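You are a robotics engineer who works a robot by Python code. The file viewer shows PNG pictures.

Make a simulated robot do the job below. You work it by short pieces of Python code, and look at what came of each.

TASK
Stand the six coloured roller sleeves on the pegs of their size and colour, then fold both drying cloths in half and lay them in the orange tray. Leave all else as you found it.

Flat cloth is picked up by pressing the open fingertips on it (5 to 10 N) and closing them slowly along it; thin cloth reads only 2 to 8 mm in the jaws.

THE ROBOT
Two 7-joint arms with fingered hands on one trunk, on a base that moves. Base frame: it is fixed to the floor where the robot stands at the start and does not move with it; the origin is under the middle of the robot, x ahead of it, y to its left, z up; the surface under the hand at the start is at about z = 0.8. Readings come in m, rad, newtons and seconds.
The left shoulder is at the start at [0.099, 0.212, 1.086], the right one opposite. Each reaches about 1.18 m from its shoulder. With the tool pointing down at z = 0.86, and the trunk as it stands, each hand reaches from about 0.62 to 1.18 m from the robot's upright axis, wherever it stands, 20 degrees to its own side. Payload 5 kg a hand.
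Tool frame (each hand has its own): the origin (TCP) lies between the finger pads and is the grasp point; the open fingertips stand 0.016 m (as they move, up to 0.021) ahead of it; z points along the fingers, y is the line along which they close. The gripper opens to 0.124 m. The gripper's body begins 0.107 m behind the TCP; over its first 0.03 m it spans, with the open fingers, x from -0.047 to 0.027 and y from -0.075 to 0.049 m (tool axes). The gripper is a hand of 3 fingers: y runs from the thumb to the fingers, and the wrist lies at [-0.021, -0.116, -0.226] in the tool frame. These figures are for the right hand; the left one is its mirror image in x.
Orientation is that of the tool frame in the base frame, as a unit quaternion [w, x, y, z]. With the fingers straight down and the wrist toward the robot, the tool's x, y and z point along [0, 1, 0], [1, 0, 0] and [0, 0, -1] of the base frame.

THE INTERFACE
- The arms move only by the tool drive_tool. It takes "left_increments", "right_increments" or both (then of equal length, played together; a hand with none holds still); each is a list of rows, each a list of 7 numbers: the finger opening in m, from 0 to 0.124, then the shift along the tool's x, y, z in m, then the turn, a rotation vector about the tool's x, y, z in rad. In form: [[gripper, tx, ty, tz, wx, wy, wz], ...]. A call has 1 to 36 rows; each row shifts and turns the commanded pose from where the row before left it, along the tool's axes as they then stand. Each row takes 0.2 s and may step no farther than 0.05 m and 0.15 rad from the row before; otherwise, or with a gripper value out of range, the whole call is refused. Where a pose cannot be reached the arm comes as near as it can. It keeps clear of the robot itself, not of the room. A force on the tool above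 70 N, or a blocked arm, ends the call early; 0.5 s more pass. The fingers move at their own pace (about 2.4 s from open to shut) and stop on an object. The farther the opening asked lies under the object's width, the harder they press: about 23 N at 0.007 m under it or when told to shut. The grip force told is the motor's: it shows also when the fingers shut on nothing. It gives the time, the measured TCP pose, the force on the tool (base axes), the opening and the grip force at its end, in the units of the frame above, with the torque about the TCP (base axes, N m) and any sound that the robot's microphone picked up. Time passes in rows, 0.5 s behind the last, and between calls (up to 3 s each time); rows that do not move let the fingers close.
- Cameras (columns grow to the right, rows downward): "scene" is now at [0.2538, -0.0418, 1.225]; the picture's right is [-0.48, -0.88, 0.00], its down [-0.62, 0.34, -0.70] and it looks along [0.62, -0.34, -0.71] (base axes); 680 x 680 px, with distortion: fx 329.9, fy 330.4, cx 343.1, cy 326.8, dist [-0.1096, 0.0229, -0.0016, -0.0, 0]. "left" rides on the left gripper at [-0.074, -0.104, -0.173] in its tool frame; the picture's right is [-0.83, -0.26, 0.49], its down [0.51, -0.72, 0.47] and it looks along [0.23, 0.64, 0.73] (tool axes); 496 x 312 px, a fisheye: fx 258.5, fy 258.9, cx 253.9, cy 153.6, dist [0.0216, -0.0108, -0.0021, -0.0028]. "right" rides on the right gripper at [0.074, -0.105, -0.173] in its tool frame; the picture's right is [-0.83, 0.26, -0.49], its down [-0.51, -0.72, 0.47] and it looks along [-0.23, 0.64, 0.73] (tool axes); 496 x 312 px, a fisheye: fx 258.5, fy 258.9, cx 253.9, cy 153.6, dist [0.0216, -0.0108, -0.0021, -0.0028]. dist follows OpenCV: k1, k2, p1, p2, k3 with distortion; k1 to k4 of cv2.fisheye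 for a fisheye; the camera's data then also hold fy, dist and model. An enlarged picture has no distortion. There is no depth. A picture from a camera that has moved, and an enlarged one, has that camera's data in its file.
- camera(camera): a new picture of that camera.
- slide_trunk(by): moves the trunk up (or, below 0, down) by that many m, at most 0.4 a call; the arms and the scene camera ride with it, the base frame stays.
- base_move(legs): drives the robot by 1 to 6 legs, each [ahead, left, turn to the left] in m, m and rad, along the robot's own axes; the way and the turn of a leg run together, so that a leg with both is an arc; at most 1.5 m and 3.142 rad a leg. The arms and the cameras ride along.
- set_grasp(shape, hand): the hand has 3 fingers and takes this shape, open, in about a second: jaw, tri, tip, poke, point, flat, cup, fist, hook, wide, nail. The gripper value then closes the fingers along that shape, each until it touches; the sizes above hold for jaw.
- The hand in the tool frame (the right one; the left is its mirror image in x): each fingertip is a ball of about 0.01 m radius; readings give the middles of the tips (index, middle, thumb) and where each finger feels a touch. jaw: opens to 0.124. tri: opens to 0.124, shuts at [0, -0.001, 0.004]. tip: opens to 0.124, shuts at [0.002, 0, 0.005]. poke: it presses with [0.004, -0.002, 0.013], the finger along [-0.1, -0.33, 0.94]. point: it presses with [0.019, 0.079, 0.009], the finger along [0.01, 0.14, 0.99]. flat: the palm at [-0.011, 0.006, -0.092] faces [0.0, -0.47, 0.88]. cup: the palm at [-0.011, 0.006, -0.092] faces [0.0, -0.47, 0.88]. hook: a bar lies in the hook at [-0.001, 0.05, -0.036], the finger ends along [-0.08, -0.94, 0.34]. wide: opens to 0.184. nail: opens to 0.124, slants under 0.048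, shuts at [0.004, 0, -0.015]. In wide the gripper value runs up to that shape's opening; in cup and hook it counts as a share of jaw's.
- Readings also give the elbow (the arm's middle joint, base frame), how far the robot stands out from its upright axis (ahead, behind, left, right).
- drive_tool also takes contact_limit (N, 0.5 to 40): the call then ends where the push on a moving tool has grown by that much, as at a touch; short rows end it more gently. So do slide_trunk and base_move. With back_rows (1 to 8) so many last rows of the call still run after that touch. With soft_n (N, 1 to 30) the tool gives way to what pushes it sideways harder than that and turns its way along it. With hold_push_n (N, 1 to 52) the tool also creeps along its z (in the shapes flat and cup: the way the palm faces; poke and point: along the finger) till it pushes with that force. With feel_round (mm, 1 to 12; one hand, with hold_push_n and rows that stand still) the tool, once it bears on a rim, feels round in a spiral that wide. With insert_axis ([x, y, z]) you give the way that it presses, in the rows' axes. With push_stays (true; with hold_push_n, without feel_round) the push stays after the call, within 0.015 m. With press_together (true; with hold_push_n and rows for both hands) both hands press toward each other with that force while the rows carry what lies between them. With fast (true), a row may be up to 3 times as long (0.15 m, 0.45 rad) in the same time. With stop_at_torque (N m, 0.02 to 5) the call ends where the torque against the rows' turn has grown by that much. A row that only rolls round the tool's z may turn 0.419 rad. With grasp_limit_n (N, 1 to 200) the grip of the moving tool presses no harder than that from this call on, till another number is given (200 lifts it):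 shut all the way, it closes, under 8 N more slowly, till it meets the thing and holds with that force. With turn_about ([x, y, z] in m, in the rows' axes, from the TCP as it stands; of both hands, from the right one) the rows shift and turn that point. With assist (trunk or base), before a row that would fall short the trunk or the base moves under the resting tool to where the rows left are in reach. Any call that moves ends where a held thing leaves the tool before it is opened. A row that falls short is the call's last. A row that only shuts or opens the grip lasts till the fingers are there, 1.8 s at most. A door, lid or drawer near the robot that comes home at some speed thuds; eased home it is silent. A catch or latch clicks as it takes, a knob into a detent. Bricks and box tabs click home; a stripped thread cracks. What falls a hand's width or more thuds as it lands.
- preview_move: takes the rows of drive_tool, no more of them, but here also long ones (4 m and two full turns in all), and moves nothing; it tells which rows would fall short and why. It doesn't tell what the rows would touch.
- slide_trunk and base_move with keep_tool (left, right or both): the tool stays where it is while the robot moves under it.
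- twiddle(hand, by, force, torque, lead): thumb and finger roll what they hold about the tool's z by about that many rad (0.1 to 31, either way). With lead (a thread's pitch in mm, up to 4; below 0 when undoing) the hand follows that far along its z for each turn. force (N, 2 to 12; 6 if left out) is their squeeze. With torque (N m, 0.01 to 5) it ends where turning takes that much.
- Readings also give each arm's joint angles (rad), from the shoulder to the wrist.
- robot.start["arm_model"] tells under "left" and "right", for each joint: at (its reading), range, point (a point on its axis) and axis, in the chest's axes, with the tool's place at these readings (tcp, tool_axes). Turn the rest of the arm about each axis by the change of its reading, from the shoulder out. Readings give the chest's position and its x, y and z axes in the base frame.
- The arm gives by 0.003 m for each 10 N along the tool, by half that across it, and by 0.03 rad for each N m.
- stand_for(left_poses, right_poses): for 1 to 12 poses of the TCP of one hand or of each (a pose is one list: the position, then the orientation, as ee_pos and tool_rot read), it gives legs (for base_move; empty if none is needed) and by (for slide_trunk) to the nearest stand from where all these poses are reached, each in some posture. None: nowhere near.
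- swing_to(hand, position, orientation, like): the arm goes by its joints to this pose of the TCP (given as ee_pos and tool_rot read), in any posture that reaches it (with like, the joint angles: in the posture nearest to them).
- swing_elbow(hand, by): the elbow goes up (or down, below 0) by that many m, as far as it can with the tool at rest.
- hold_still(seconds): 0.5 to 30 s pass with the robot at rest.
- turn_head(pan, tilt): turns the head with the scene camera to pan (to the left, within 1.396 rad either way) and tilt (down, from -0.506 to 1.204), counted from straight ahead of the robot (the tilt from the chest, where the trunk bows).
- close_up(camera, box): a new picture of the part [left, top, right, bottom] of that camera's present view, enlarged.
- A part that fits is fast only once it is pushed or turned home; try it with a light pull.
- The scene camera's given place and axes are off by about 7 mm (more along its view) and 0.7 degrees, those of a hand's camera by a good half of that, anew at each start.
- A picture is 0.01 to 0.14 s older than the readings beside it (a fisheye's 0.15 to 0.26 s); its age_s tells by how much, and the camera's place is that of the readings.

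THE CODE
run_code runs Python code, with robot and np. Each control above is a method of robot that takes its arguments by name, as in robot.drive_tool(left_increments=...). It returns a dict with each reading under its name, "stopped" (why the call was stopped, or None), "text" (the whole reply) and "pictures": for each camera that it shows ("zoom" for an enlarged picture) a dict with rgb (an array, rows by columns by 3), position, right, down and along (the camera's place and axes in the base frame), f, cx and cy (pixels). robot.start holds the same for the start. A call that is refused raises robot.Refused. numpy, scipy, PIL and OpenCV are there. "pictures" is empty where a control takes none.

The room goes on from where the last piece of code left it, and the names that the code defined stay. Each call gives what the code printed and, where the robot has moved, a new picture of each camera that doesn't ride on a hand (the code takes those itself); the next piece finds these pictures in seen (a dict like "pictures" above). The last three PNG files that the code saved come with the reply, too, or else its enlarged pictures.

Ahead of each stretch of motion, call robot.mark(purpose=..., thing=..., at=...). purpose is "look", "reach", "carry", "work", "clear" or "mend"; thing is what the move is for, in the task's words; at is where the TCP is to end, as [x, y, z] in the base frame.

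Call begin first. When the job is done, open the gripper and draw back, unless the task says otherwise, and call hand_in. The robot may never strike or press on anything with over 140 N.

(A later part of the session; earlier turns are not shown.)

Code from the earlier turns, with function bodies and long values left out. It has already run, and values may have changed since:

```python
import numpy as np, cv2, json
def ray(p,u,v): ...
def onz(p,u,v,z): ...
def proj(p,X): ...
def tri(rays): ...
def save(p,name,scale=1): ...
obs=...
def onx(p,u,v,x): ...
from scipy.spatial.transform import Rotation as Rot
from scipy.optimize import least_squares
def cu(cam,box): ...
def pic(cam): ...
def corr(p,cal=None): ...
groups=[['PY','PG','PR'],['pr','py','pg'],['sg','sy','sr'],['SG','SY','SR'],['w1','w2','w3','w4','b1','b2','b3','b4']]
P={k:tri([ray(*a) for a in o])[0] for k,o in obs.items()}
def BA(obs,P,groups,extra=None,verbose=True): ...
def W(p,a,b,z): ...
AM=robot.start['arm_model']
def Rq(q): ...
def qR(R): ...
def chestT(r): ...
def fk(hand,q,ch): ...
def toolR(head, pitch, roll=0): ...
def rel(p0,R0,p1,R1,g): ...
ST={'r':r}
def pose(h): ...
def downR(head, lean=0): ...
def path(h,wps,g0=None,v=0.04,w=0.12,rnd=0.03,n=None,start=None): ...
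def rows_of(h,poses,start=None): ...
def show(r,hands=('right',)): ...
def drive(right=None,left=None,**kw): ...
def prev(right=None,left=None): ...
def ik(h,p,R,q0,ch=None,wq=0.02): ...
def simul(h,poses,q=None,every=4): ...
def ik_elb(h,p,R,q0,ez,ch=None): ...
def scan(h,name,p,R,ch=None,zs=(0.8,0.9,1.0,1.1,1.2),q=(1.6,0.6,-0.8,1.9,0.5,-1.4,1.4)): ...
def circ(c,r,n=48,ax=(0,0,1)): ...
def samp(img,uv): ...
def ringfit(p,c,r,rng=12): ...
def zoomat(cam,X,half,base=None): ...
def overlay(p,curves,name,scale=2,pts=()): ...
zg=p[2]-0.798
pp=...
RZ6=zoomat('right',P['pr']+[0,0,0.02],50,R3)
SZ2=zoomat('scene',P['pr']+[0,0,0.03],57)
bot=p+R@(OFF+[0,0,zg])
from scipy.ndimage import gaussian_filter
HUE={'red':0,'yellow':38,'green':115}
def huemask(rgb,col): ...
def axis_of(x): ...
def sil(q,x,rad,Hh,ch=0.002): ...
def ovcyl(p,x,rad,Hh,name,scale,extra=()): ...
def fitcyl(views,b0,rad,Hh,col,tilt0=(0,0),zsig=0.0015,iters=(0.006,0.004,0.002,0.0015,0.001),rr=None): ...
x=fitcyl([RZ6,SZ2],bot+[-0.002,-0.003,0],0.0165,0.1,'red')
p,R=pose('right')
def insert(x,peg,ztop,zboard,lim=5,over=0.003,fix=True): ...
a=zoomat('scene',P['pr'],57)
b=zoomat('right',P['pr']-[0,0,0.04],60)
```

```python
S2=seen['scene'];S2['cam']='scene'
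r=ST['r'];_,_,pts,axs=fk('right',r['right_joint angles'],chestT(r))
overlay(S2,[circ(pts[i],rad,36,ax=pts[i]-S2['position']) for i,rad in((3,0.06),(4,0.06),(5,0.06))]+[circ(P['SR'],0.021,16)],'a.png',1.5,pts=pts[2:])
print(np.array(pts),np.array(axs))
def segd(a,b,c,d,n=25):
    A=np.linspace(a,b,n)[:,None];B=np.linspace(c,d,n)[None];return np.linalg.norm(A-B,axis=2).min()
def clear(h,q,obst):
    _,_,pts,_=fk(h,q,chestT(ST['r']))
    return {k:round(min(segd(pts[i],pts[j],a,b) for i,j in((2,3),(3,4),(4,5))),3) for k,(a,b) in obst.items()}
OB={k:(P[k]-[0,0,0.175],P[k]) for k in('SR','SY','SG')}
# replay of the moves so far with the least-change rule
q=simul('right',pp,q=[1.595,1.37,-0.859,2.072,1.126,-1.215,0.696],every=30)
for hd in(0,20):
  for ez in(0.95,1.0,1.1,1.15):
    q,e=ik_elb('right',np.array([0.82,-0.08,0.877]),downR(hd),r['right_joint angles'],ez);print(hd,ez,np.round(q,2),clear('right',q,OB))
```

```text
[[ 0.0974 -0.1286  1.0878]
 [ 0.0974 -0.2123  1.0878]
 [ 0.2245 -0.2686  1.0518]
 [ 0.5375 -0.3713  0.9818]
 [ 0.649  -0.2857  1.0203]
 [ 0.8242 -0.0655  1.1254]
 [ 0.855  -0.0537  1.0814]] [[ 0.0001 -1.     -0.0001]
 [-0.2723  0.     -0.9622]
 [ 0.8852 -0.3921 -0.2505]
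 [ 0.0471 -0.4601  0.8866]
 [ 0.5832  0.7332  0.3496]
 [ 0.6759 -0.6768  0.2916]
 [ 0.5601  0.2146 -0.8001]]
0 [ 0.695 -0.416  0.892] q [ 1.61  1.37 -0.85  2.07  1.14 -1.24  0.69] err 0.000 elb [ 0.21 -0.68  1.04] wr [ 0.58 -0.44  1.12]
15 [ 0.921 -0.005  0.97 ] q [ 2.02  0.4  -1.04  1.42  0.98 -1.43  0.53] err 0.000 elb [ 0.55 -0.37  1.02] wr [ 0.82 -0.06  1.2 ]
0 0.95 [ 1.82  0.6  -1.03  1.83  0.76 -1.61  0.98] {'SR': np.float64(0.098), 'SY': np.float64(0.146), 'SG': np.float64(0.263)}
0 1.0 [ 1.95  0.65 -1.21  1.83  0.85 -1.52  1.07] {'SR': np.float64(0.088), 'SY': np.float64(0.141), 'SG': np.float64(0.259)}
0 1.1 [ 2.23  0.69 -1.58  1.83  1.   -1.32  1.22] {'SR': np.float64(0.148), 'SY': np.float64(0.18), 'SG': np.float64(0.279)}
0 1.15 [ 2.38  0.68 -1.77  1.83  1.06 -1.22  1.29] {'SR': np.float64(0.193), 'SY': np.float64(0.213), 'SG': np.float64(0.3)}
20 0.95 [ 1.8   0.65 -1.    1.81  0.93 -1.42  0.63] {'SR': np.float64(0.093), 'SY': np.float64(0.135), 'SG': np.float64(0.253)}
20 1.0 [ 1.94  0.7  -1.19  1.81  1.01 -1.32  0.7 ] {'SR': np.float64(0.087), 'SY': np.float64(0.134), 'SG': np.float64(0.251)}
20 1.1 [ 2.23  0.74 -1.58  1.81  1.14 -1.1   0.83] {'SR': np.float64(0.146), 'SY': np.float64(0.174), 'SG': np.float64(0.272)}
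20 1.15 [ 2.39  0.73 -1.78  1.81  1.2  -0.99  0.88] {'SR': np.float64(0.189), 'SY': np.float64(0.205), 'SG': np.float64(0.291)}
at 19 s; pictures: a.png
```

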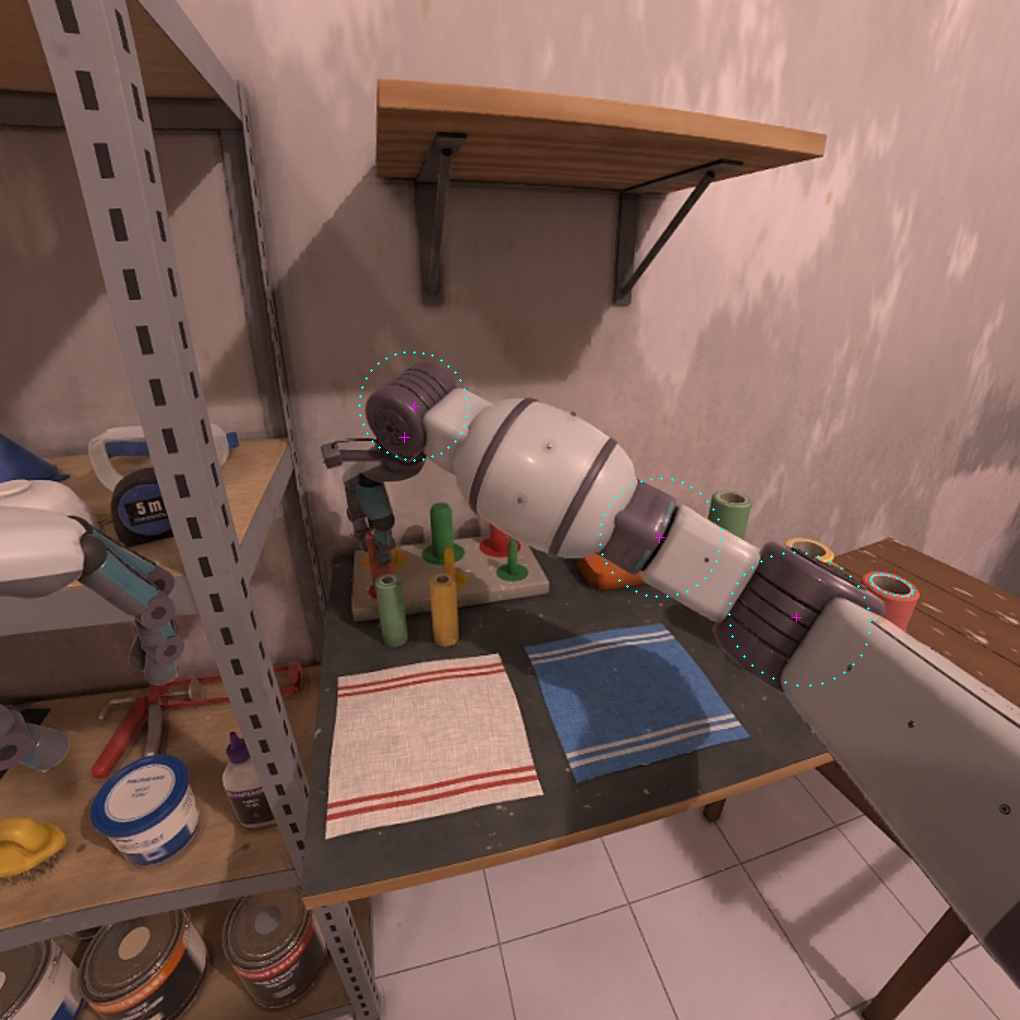

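```python
def release(gap,up,extra=()):
    p,R=pose('right')
    rows=[[gap,0,0,0,0,0,0]]
    pp=path('right',[(p+[0,0,up],None,gap)]+list(extra),g0=gap,v=0.03)
    return rows+rows_of('right',pp),pp
p,R=pose('right')
robot.mark(purpose='clear',thing='small red roller sleeve',at=(p+[0,0,0.06]).tolist())
rows,_=release(0.056,0.06)
r=drive(right=rows)
robot.mark(purpose='reach',thing='small yellow roller sleeve',at=[0.818,-0.08,0.877])
r=robot.swing_elbow(hand='right',by=0.15);ST['r']=r;show(r)
def simc(h,poses,obst,q=None):
    q=q if q is not None else ST['r'][h+'_joint angles'];mn={k:9 for k in obst};rg=np.array(AM[h]['range']);mg=9;em=0;zl=9
    for p,R,g in poses:
        q,e=ik(h,p,R,q);c=clear(h,q,obst);mn={k:min(mn[k],float(c[k])) for k in mn};m=np.minimum(q-rg[:,0],rg[:,1]-q);em=max(em,e)
        if m.min()<mg: mg=m.min();jm=m.argmin()+1
        zl=min(zl,fk(h,q,chestT(ST['r']))[2][3][2])
    print('clear',mn,'margin %.2f j%d err %.3f low elbow %.2f'%(mg,jm,em,zl),'q',np.round(q,2),'elb',np.round(fk(h,q,chestT(ST['r']))[2][3],2));return q
OFF=np.array([-0.004,-0.003,0])
Rg=downR(10);pg_=np.array([*P['sy'][:2],0.877])-Rg@OFF
pp=path('right',[(pg_+[0,0,0.075],Rg,0.058),(pg_,Rg,0.058)],rnd=0.02)
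simc('right',pp,OB)
R4=pic('right');z=zoomat('right',P['sy'],50,R4);print(ringfit(z,P['sy'],0.0098,15));overlay(z,[circ(P[k],0.0098) for k in('sy','sg')],'a.png',1)
```

```text
t 21.2 stopped: None
right pos [0.9246, -0.0016, 0.9597] rot [-0.008, 0.576, 0.817, 0.005] F [-0.2, 1.1, -0.5] gap 0.056 grip 0.0 elbow [0.5489, -0.3628, 1.0094] q [1.99, 0.384, -1.011, 1.41, 0.958, -1.435, 0.522]
   right joints allow a turn about the tool's z of : [2.269, -1.745]
t 22.9 stopped: None
right pos [0.9251, -0.002, 0.9597] rot [-0.008, 0.576, 0.817, 0.005] F [0.7, 1.0, -0.5] gap 0.056 grip 0.1 elbow [0.5366, -0.3993, 1.1599] q [2.365, 0.473, -1.623, 1.41, 1.337, -1.084, 0.686]
clear {'SR': 0.175, 'SY': 0.197, 'SG': 0.288} margin 0.56 j1 err 0.000 low elbow 1.13 q [ 2.33  0.72 -1.71  1.84  1.09 -1.14  1.08] elb [ 0.48 -0.5   1.13]
(array([230.7182, 756.7125]), array([-11.8143, -14.3016]), np.float64(3.813686747852667))
at 23 s; pictures: scene, a.png
```

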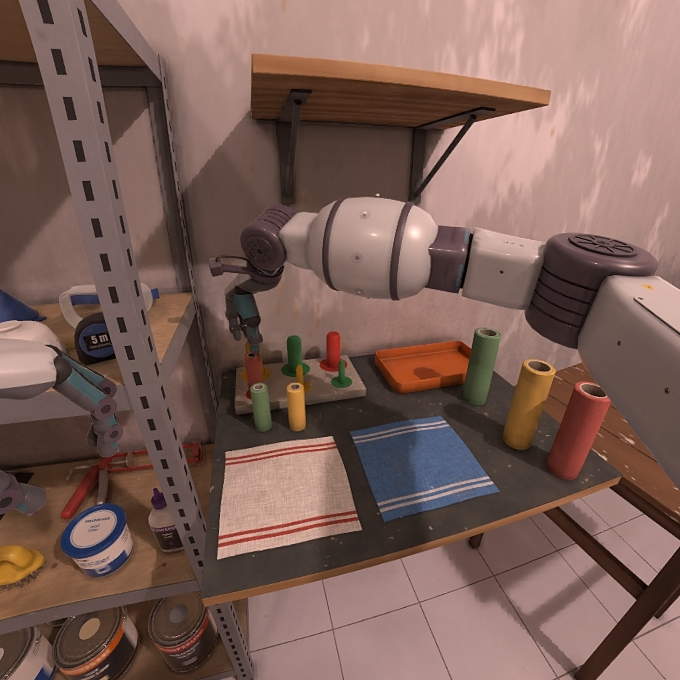

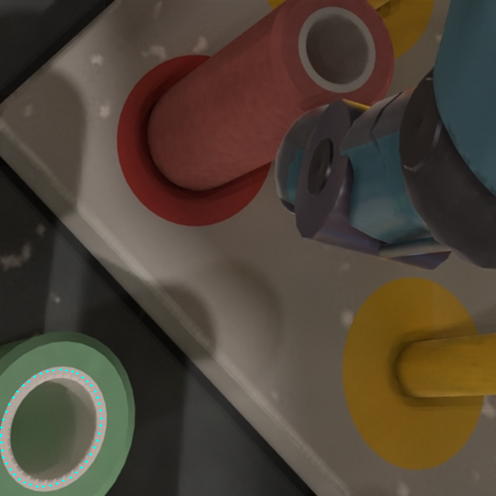

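```python
OFF=np.array([-0.0045,-0.003,0])
def pick_small(k,name,hd,via=()):
    Rg=downR(hd);pg_=np.array([*P[k][:2],0.877])-Rg@OFF
    pp=path('right',list(via)+[(pg_+[0,0,0.075],Rg,0.058),(pg_,Rg,0.058)],rnd=0.02)
    simc('right',pp,OB)
    robot.mark(purpose='reach',thing=name,at=pg_.tolist())
    r=drive(right=rows_of('right',pp));assert not r['stopped']
    z=zoomat('right',P[k],60);c,d,sc=ringfit(z,P[k],0.0098,20);p,R=pose('right')
    X=onz(corr(z),*c,P[k][2]);print('ring',d,sc,X,'in tool',R.T@(X-p));return z,X
def hover_small(k,name,hd,via=()):
    p,R=pose('right');zg=p[2]-0.798
    Rp=downR(hd);tgt=np.array([P[k][0],P[k][1]+0.0005,0.882+0.011+zg])-Rp@np.array([-0.0055,-0.004,0])
    pp=path('right',[(p+[0,0,0.095],None,0)]+list(via)+[(tgt+[0,0,0.02],Rp,0),(tgt,Rp,0)],g0=0,rnd=0.02)
    simc('right',pp,OB)
    robot.mark(purpose='carry',thing=name,at=(tgt-[0,0,0.071]).tolist())
    r=drive(right=rows_of('right',pp));print(r['right_fingertips'])
    return zg
def measure_small(k,col,zg):
    a=zoomat('right',P[k]+[0,0,0.025],58);b=zoomat('scene',P[k]+[0,0,0.03],57)
    p,R=pose('right');bot=p+R@np.array([-0.0055,-0.004,zg])
    x=fitcyl([a,b],bot,0.0165,0.1,col)
    ex=[circ(P[k],0.0035,12),circ(P[k]-[0,0,0.06],0.025)]
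    ovcyl(a,x,0.0165,0.1,'a.png',1.6,ex);ovcyl(b,x,0.0165,0.1,'b.png',1.2,ex);print('peg',P[k]);return x,a,b
z,X=pick_small('sy','small yellow roller sleeve',10)
assert np.linalg.norm(X[:2]-P['sy'][:2])<0.004
r=drive(right=[[0.0,0,0,0,0,0,0]],grasp_limit_n=12);assert 0.02<r['right_finger_gap']<0.036
zg=hover_small('py','small yellow roller sleeve to the small yellow peg',10)
x,a,b=measure_small('py','yellow',zg)
```

```text
clear {'SR': 0.175, 'SY': 0.197, 'SG': 0.289} margin 0.56 j1 err 0.000 low elbow 1.13 q [ 2.33  0.72 -1.71  1.84  1.09 -1.14  1.08] elb [ 0.48 -0.5   1.13]
t 24.8 stopped: None
right pos [0.8189, -0.0775, 0.8788] rot [-0.001, 0.642, 0.767, -0.001] F [0.1, 0.6, -0.2] gap 0.0574 grip 0.2 elbow [0.4805, -0.4981, 1.1355] q [2.334, 0.714, -1.71, 1.833, 1.096, -1.143, 1.08]
   right joints allow a turn about the tool's z of : [2.269, -3.491]
ring [  7.4256 -19.7899] 6.415009999697605 [ 0.8214 -0.0834  0.8971] in tool [-0.0062  0.0014 -0.0183]
Traceback (most recent call last):
  File "code25", line 26, in <module>
    assert np.linalg.norm(X[:2]-P['sy'][:2])<0.004
           ^^^^^^^^^^^^^^^^^^^^^^^^^^^^^^^^^^^^^^^
AssertionError
at 25 s; pictures: scene, 058_zoom.png
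```

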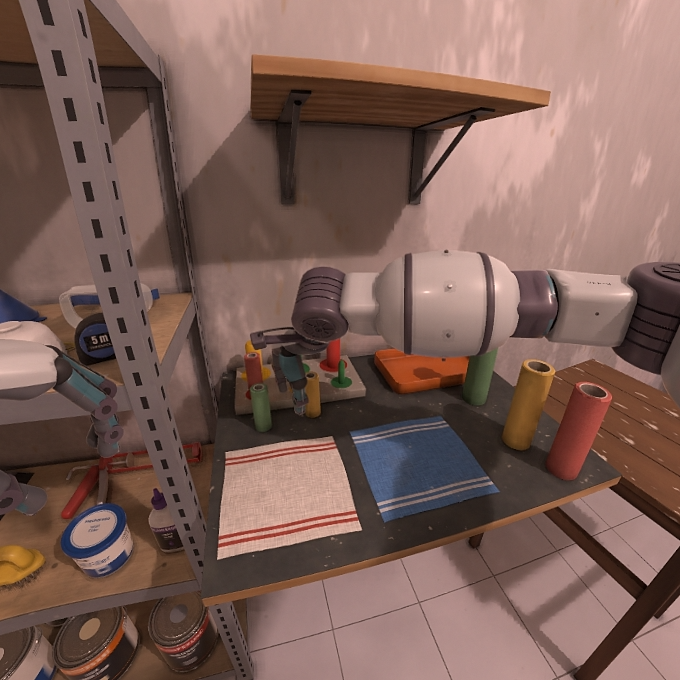

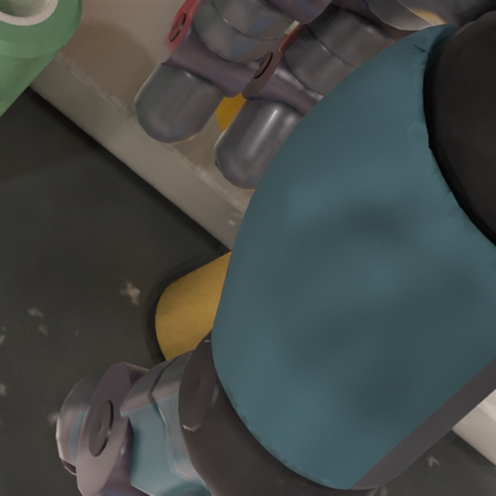

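```python
a=zoomat('scene',P['sy']-[0,0.02,0.04],57)
p,R=pose('right');tips=[p+R@np.array(t) for t in ST['r']['right_fingertips']]
overlay(a,[circ(P['sy'],0.0098,24),circ(P['sy']-[0,0,0.1],0.0165),circ(P['sg'],0.0098,24)]+[circ(t,0.01,24,ax=t-a['position']) for t in tips],'a.png',1.5)
b=pic('right');save(b,'b.png',2)
print(ST['r']['text'])
for q in pp: print(q[0])
```

```text
clock: 24.8
left_ee_pos: [0.5408, 0.1701, 1.0298]
left_tool_rot: [0.081, 0.919, 0.383, 0.036]
left_wrist_force: [0.1, 0.4, 0.3]
left_ft_torque: [0.03, 0.02, -0.01]
left_finger_gap: 0.0498
left_finger_force: 0.1
left_shape: jaw
left_fingertips: [[-0.0078, 0.0342, 0.0052], [0.016, 0.035, 0.0047], [-0.0002, -0.0363, 0.0045]]
left_joint angles: [1.909, 1.271, -0.827, 2.442, 1.555, -1.173, 0.421]
left_elbow: [0.2658, 0.6624, 1.0659]
right_ee_pos: [0.8189, -0.0775, 0.8788]
right_tool_rot: [-0.001, 0.642, 0.767, -0.001]
right_wrist_force: [0.1, 0.6, -0.2]
right_ft_torque: [-0.03, 0.01, -0.02]
right_finger_gap: 0.0574
right_finger_force: 0.2
right_shape: jaw
right_fingertips: [[0.0089, 0.0386, 0.0052], [-0.0155, 0.0376, 0.0047], [0.0003, -0.0399, 0.0044]]
right_joint angles: [2.334, 0.714, -1.71, 1.833, 1.096, -1.143, 1.08]
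right_elbow: [0.4805, -0.4981, 1.1355]
right joints allow a turn about the tool's z of: [2.269, -3.491]
trunk travel left (down, up): [-0.276, 0.287]
robot x, y, heading: [0.0, -0.0007, 0.001]
stands out: [0.904, 0.297, 0.748, 0.58]
chest position: [0.0821, -0.0004, 1.1026]
chest axes: [[0.809, 0.0, -0.5879], [0.0, 1.0, 0.0], [0.5879, 0.0, 0.809]]
head pan, tilt: [-0.279, 0.421]
[ 0.9157 -0.0088  0.959 ]
[ 0.8886 -0.0284  0.9571]
[ 0.8571 -0.0512  0.9548]
[ 0.827  -0.073   0.9508]
[ 0.8183 -0.0793  0.922 ]
[ 0.8183 -0.0793  0.8885]
[ 0.8183 -0.0793  0.877 ]
at 25 s; pictures: a.png, b.png
```

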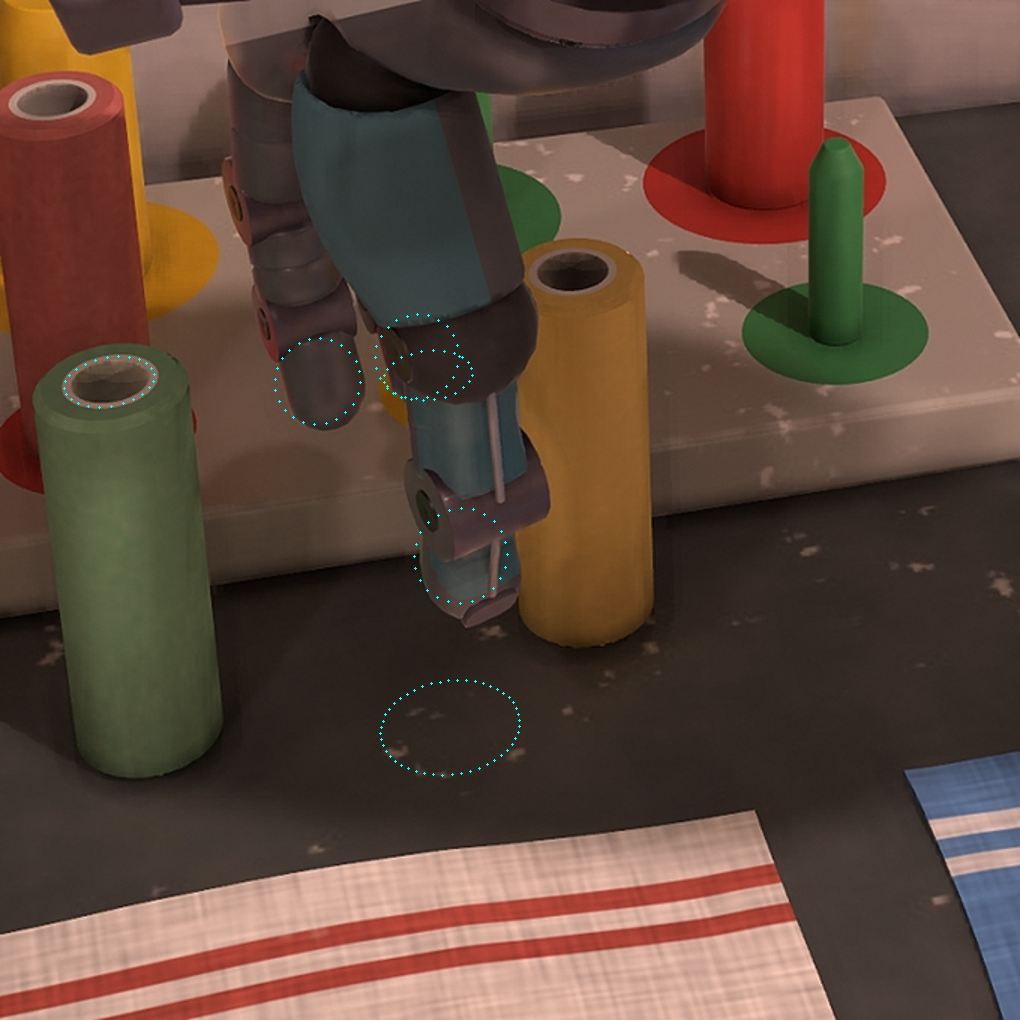

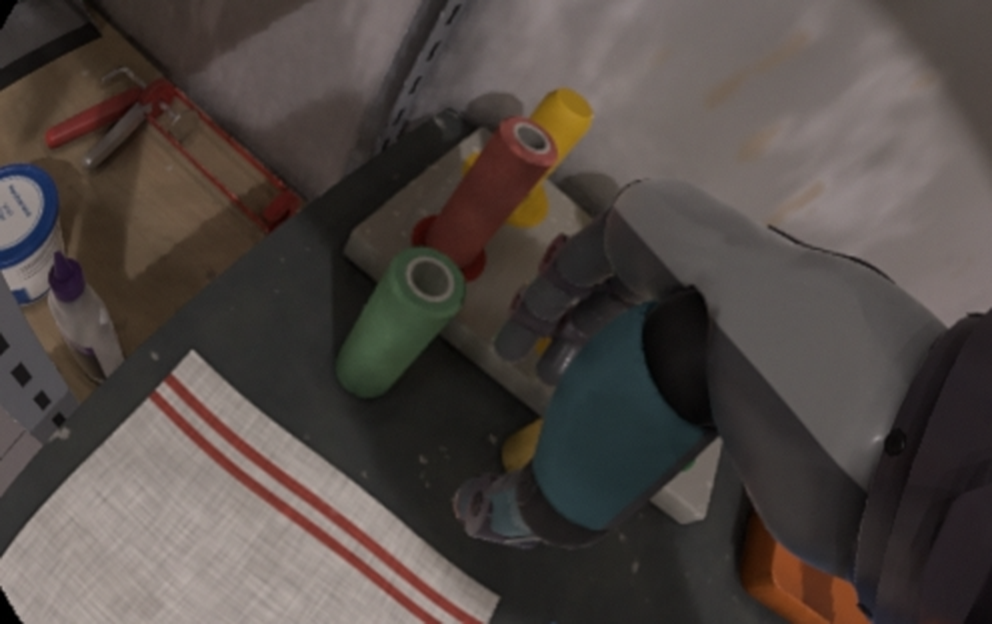

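```python
t0=onz(corr(a),573/1.5,272/1.5,0.8972);print(t0)
b=zoomat('right',t0-[0,0,0.1],45)
x=fitcyl([a,b],t0-[0,0,0.0995],0.0165,0.1,'yellow',zsig=0.0005)
ovcyl(b,x,0.0165,0.1,'b.png',1)
S3=pic('scene')
overlay(S3,[circ(P[k],0.021,16) for k in('SR','SY','SG')]+[circ(P['sg'],0.01,8)],'a.png',1.5,pts=[P[k] for k in groups[4]]+[P['bdFR']])
p,R=pose('right');print(R.T@(x[:3]-p))
print('board front',onz(corr(a),380/1.5,553/1.5,0.798),onz(corr(a),700/1.5,503/1.5,0.798))
```

```text
[ 0.8494 -0.1233  0.8972]
inliers [[30, 19, 40], [8, 3, 0]] bottom [ 0.8494 -0.1237  0.797 ] tilt deg [0.5669 0.0159]
[-0.0508  0.0221  0.0817]
board front [ 0.8852 -0.0762  0.798 ] [ 0.8834 -0.1609  0.798 ]
at 25 s; pictures: b.png, a.png
```

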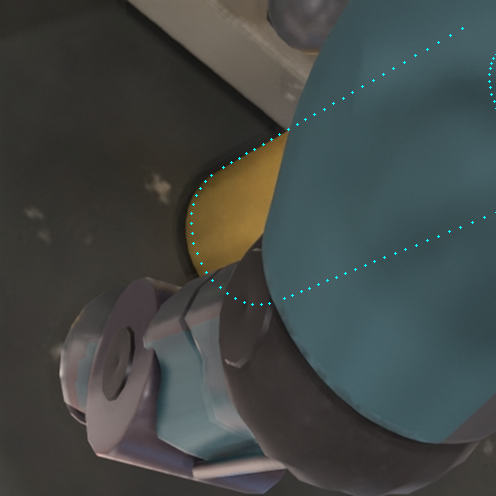

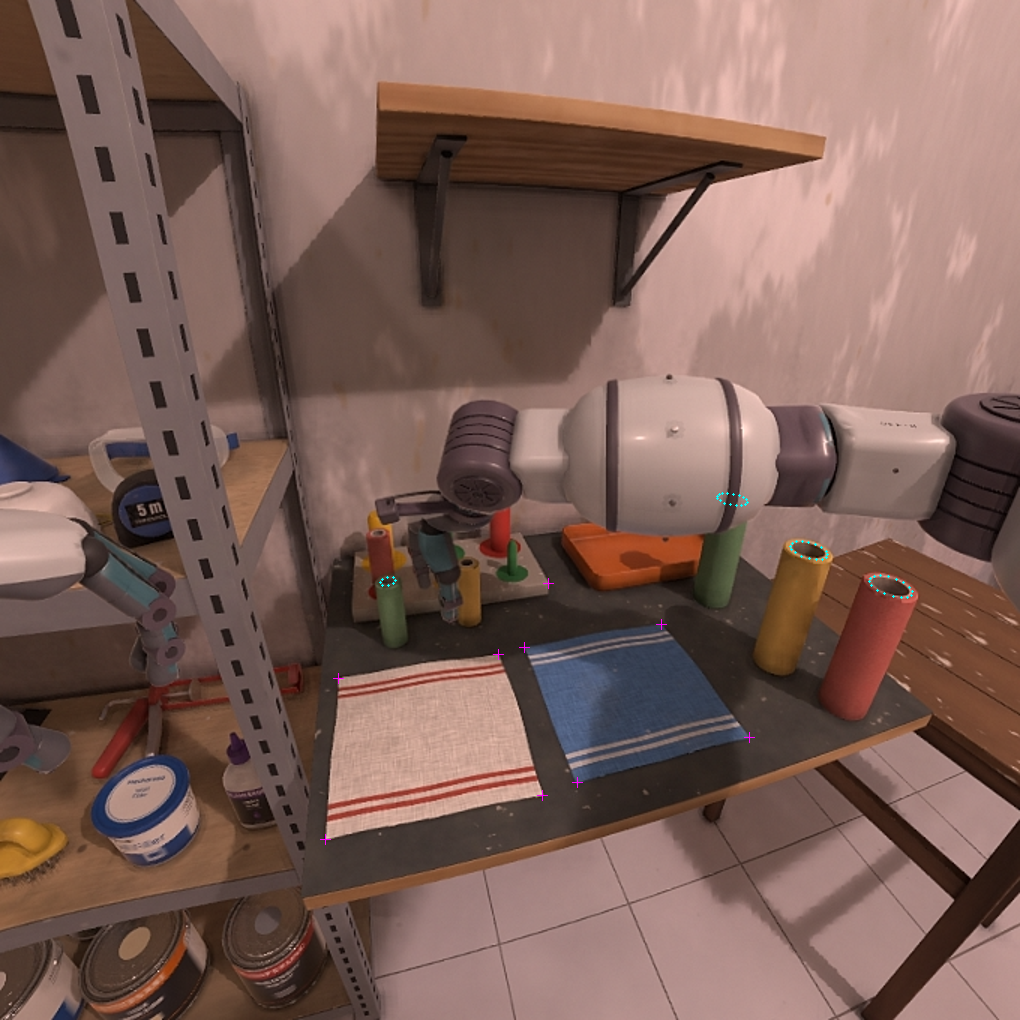

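```python
P['sy']=np.array([0.849,-0.1232,0.8972]);obs.pop('sy');groups[2]=['sg','sr']
p,R=pose('right');Rg=downR(10);pg_=np.array([*P['sy'][:2],0.878])-Rg@OFF
d=R.T@(pg_-p);print(d)
pp=path('right',[(p+R@np.array([0,d[1]*0.9,0]),Rg,0.058),(pg_,Rg,0.056)],rnd=0.01,v=0.015)
robot.mark(purpose='mend',thing='small yellow roller sleeve, which has shifted',at=pg_.tolist())
r=drive(right=rows_of('right',pp))
def check_small(k):
    z=zoomat('right',P[k],60);c,d,sc=ringfit(z,P[k],0.0098,20);p,R=pose('right')
    X=onz(corr(z),*c,P[k][2]);print('ring',d,sc,X,'in tool',R.T@(X-p));overlay(z,[circ(P[k],0.0098)],'a.png',1);return X,sc
X,sc=check_small('sy')
```

```text
[-0.0458  0.0246  0.0007]
t 27.1 stopped: None
right pos [0.8499, -0.1192, 0.8778] rot [-0.002, 0.642, 0.767, -0.002] F [0.9, -0.2, -0.1] gap 0.0571 grip 0.0 elbow [0.4723, -0.5108, 1.1282] q [2.334, 0.747, -1.71, 1.754, 1.14, -1.094, 0.967]
   right joints allow a turn about the tool's z of : [2.443, -3.316]
ring [-2.8976  8.6324] 49.630154370031875 [ 0.8468 -0.1234  0.8972] in tool [-0.0036 -0.0039 -0.0194]
at 27 s; pictures: scene, a.png
```

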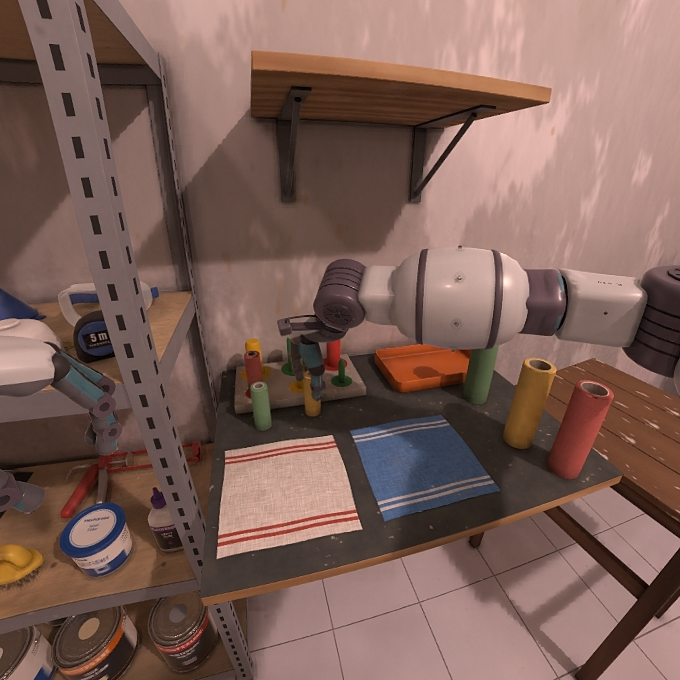

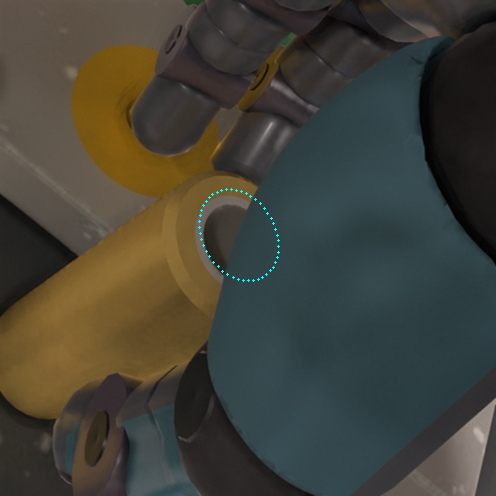

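```python
def hover_small(k,name,hd,via=()):
    p,R=pose('right');zg=p[2]-0.798
    Rp=downR(hd);tgt=np.array([P[k][0],P[k][1]+0.0005,0.882+0.012+zg])-Rp@np.array([-0.0055,-0.004,0])
    pp=path('right',[(p+[0,0,0.108],None,0)]+list(via)+[(tgt+[0,0,0.012],Rp,0),(tgt,Rp,0)],g0=0,rnd=0.02,v=0.033)
    simc('right',pp,OB)
    robot.mark(purpose='carry',thing=name,at=(tgt-[0,0,0.072]).tolist())
    r=drive(right=rows_of('right',pp));print(r['right_fingertips'])
    return zg
robot.mark(purpose='reach',thing='small yellow roller sleeve',at=pose('right')[0].tolist())
r=drive(right=[[0.0,0,0,0,0,0,0]],grasp_limit_n=12);assert 0.02<r['right_finger_gap']<0.036
zg=hover_small('py','small yellow roller sleeve to the small yellow peg',10)
x,a,b=measure_small('py','yellow',zg)
```

```text
t 28.8 stopped: None
right pos [0.8499, -0.1191, 0.8778] rot [-0.002, 0.642, 0.767, -0.002] F [0.2, 0.2, -0.4] gap 0.0247 grip 10.5 elbow [0.4723, -0.5108, 1.1282] q [2.334, 0.747, -1.71, 1.754, 1.14, -1.094, 0.967]
   left_mean force : [0.01, -0.18, -0.06]
   right_mean force : [0.07, 0.01, 0.28]
   right_touch : [[0.0043, 0.0158, 0.0052], [-0.013, 0.0156, 0.0053], [-0.0031, -0.0166, 0.0042]]
   right joints allow a turn about the tool's z of : [2.443, -3.316]
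clear {'SR': 0.173, 'SY': 0.19, 'SG': 0.276} margin 0.52 j1 err 0.000 low elbow 1.13 q [ 2.41  0.61 -1.65  1.49  1.3  -1.14  0.78] elb [ 0.5  -0.46  1.17]
t 30.8 stopped: None
right pos [0.924, -0.102, 0.9738] rot [0.002, 0.642, 0.766, 0.0] F [0.4, 0.5, -0.3] gap 0.024 grip 8.0 elbow [0.5019, -0.4587, 1.169] q [2.405, 0.611, -1.646, 1.484, 1.292, -1.141, 0.778]
   right_touch : [[0.0041, 0.0152, 0.0054], [-0.0127, 0.0129, 0.0047], [-0.0029, -0.016, 0.0034]]
   right joints allow a turn about the tool's z of : [2.269, -2.094]
[[0.0092, 0.0201, 0.0056], [-0.0158, 0.0214, 0.0051], [0.0014, -0.0239, 0.0028]]
inliers [[26, 20, 11], [27, 20, 11]] bottom [ 0.923  -0.1086  0.8941] tilt deg [1.2689 0.7283]
peg [ 0.9207 -0.1087  0.8819]
at 31 s; pictures: scene, a.png, b.png
```

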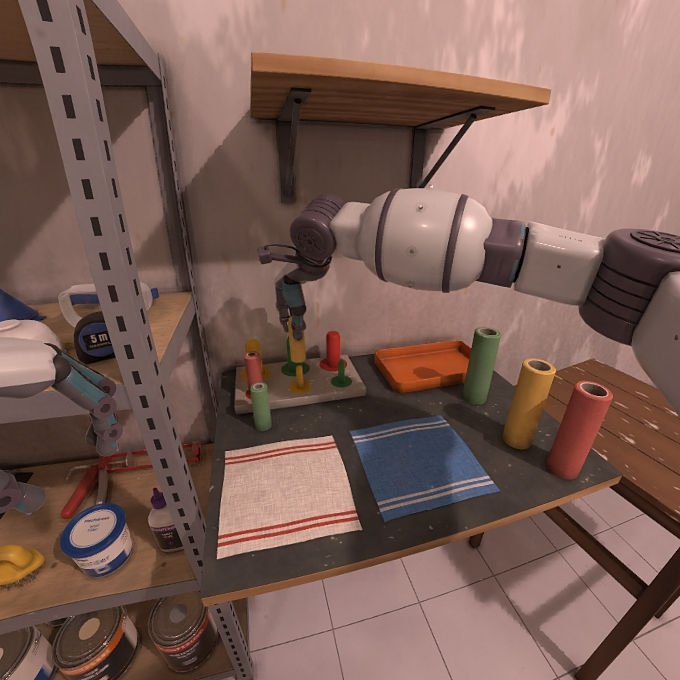

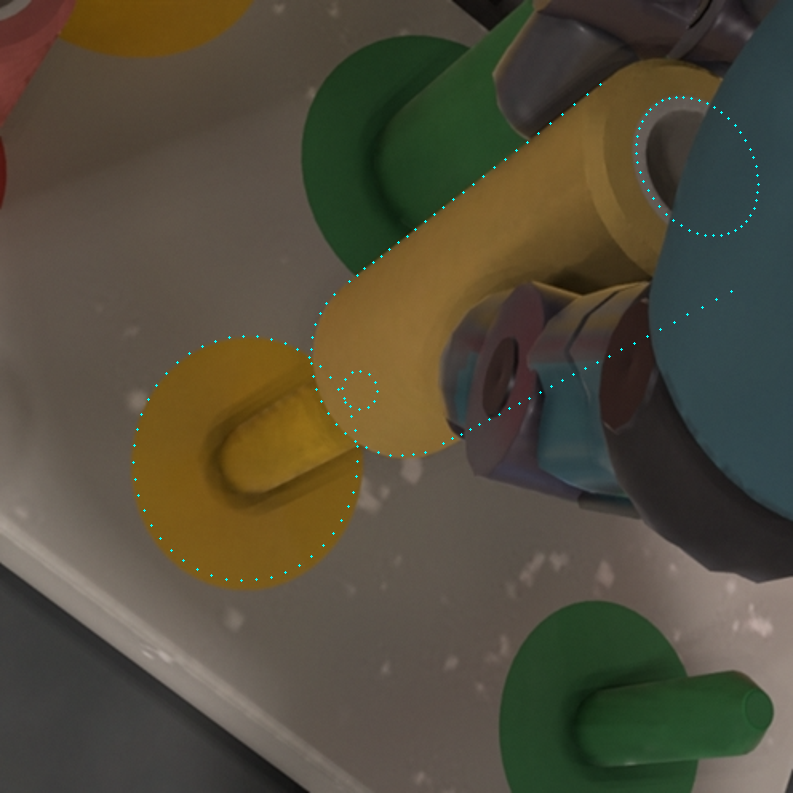

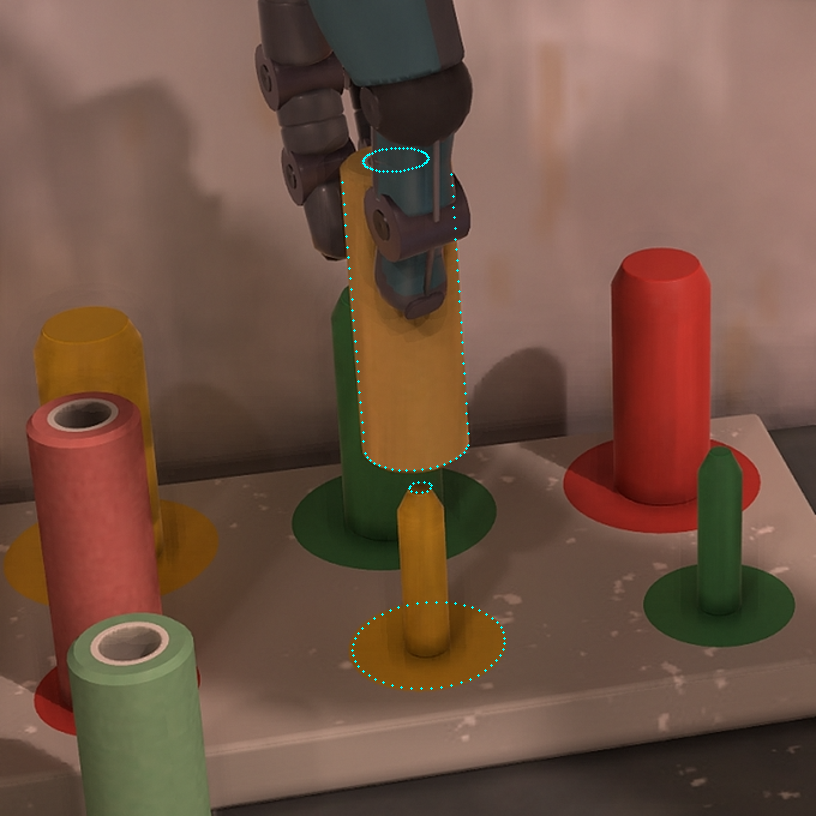

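```python
r=insert(x,[0.9202,-0.109],0.882,0.822)
p,R=pose('right');assert abs(p[2]-zg-0.8215)<0.003
def clear_and_pick(k,name,hd,done):
    p,R=pose('right')
    robot.mark(purpose='clear',thing=done,at=(p+[0,0,0.06]).tolist())
    drive(right=[[0.056,0,0,0,0,0,0]])
    Rg=downR(hd);pg_=np.array([*P[k][:2],0.877])-Rg@OFF
    pp=path('right',[(p+[0,0,0.07],None,0.056),(pg_+[0,0,0.09],Rg,0.056),(pg_,Rg,0.056)],rnd=0.018,v=0.03,w=0.13)
    simc('right',pp,OB)
    robot.mark(purpose='reach',thing=name,at=pg_.tolist())
    return drive(right=rows_of('right',pp))
r=clear_and_pick('sg','small green roller sleeve',50,'small yellow roller sleeve')
X,sc=check_small('sg')
```

```text
t 34.6 stopped: None
right pos [0.9206, -0.1026, 0.8993] rot [0.008, 0.646, 0.763, 0.012] F [-0.1, 0.2, 4.0] gap 0.0246 grip 11.3 elbow [0.5033, -0.468, 1.1352] q [2.323, 0.637, -1.682, 1.543, 1.175, -1.056, 0.876]
   right_touch : [[0.0048, 0.0153, 0.0042], [-0.0126, 0.0138, 0.0049], [-0.0032, -0.0172, 0.0038]]
   right joints allow a turn about the tool's z of : [2.618, -2.269]
bottom now [ 0.9214 -0.1082  0.8195]
t 36.1 stopped: None
right pos [0.9206, -0.102, 0.898] rot [0.007, 0.646, 0.763, 0.011] F [-0.7, -0.3, 0.8] gap 0.055 grip 0.0 elbow [0.5012, -0.4685, 1.1338] q [2.321, 0.637, -1.684, 1.545, 1.173, -1.054, 0.878]
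   left_mean force : [0.14, 0.13, -0.14]
   right_mean force : [-0.02, -0.2, 1.25]
   right joints allow a turn about the tool's z of : [2.618, -2.269]
clear {'SR': 0.15, 'SY': 0.175, 'SG': 0.261} margin 0.58 j1 err 0.000 low elbow 1.10 q [ 2.23  0.63 -1.58  1.63  1.5  -0.93  0.16] elb [ 0.51 -0.47  1.1 ]
t 39.2 stopped: None
right pos [0.83, -0.0113, 0.8771] rot [0.001, 0.34, 0.941, 0.0] F [-0.3, 0.0, 0.0] gap 0.056 grip 0.1 elbow [0.5074, -0.4674, 1.1052] q [2.238, 0.634, -1.6, 1.634, 1.508, -0.923, 0.152]
   right joints allow a turn about the tool's z of : [2.967, -2.793]
ring [-2.3783 -0.5522] 45.76817183372493 [ 0.8322 -0.0145  0.8971] in tool [-0.0038 -0.0011 -0.02  ]
at 39 s; pictures: scene, a.png
```

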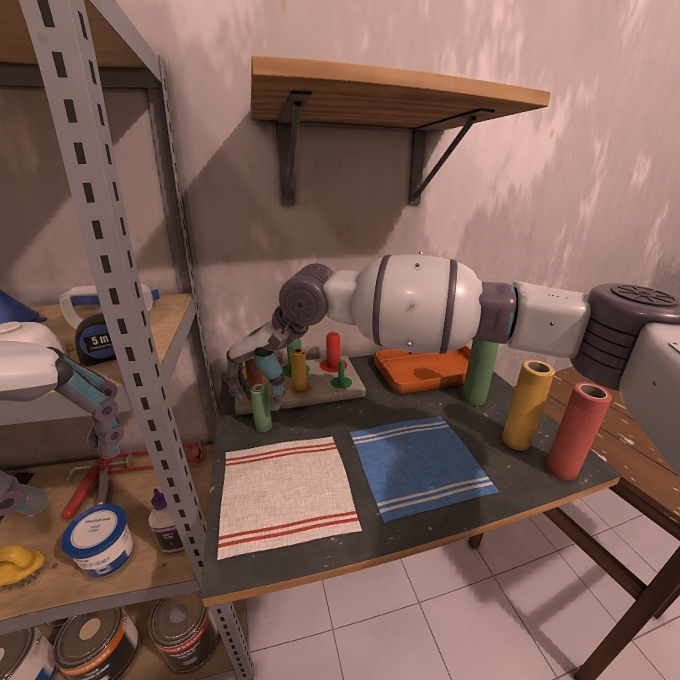

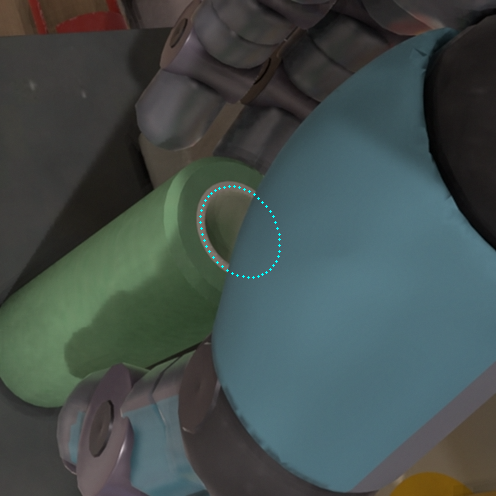

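```python
r=drive(right=[[0.0,0,0,0,0,0,0]],grasp_limit_n=12);assert 0.02<r['right_finger_gap']<0.036
zg=hover_small('pg','small green roller sleeve to the small green peg',20,via=[([0.85,-0.15,0.99],downR(30),0)])
x,a,b=measure_small('pg','green',zg)
```

```text
t 40.9 stopped: None
right pos [0.83, -0.0113, 0.8769] rot [0.001, 0.34, 0.941, 0.0] F [-0.1, 0.6, -0.1] gap 0.0265 grip 8.5 elbow [0.5074, -0.4674, 1.1052] q [2.236, 0.634, -1.6, 1.634, 1.508, -0.922, 0.154]
   left_mean force : [-0.15, -0.04, 0.12]
   right_mean force : [0.02, 0.01, -0.15]
   right_touch : [[0.0051, 0.0118, 0.0049], None, [-0.0022, -0.0196, 0.0033]]
   right joints allow a turn about the tool's z of : [2.967, -2.793]
clear {'SR': 0.157, 'SY': 0.181, 'SG': 0.265} margin 0.58 j1 err 0.000 low elbow 1.11 q [ 2.37  0.77 -1.61  1.48  1.44 -1.06  0.41] elb [ 0.46 -0.52  1.15]
t 44.0 stopped: None
right pos [0.9188, -0.2015, 0.9721] rot [-0.004, 0.572, 0.82, 0.002] F [-0.9, -0.3, -0.7] gap 0.0236 grip 12.3 elbow [0.4591, -0.5181, 1.1527] q [2.381, 0.771, -1.613, 1.47, 1.461, -1.061, 0.4]
   right_touch : [[0.006, 0.0124, 0.0045], [-0.0125, 0.0136, 0.0041], [-0.0016, -0.0166, 0.0041]]
   right joints allow a turn about the tool's z of : [2.618, -1.92]
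[[0.0081, 0.0206, 0.0047], [-0.016, 0.0199, 0.0042], [-0.0006, -0.0247, 0.0049]]
inliers [[26, 20, 19], [0, 0, 0]] bottom [ 0.9192 -0.2044  0.8932] tilt deg [ 1.4295 -0.4964]
peg [ 0.9178 -0.2083  0.8818]
at 44 s; pictures: scene, a.png, b.png
```

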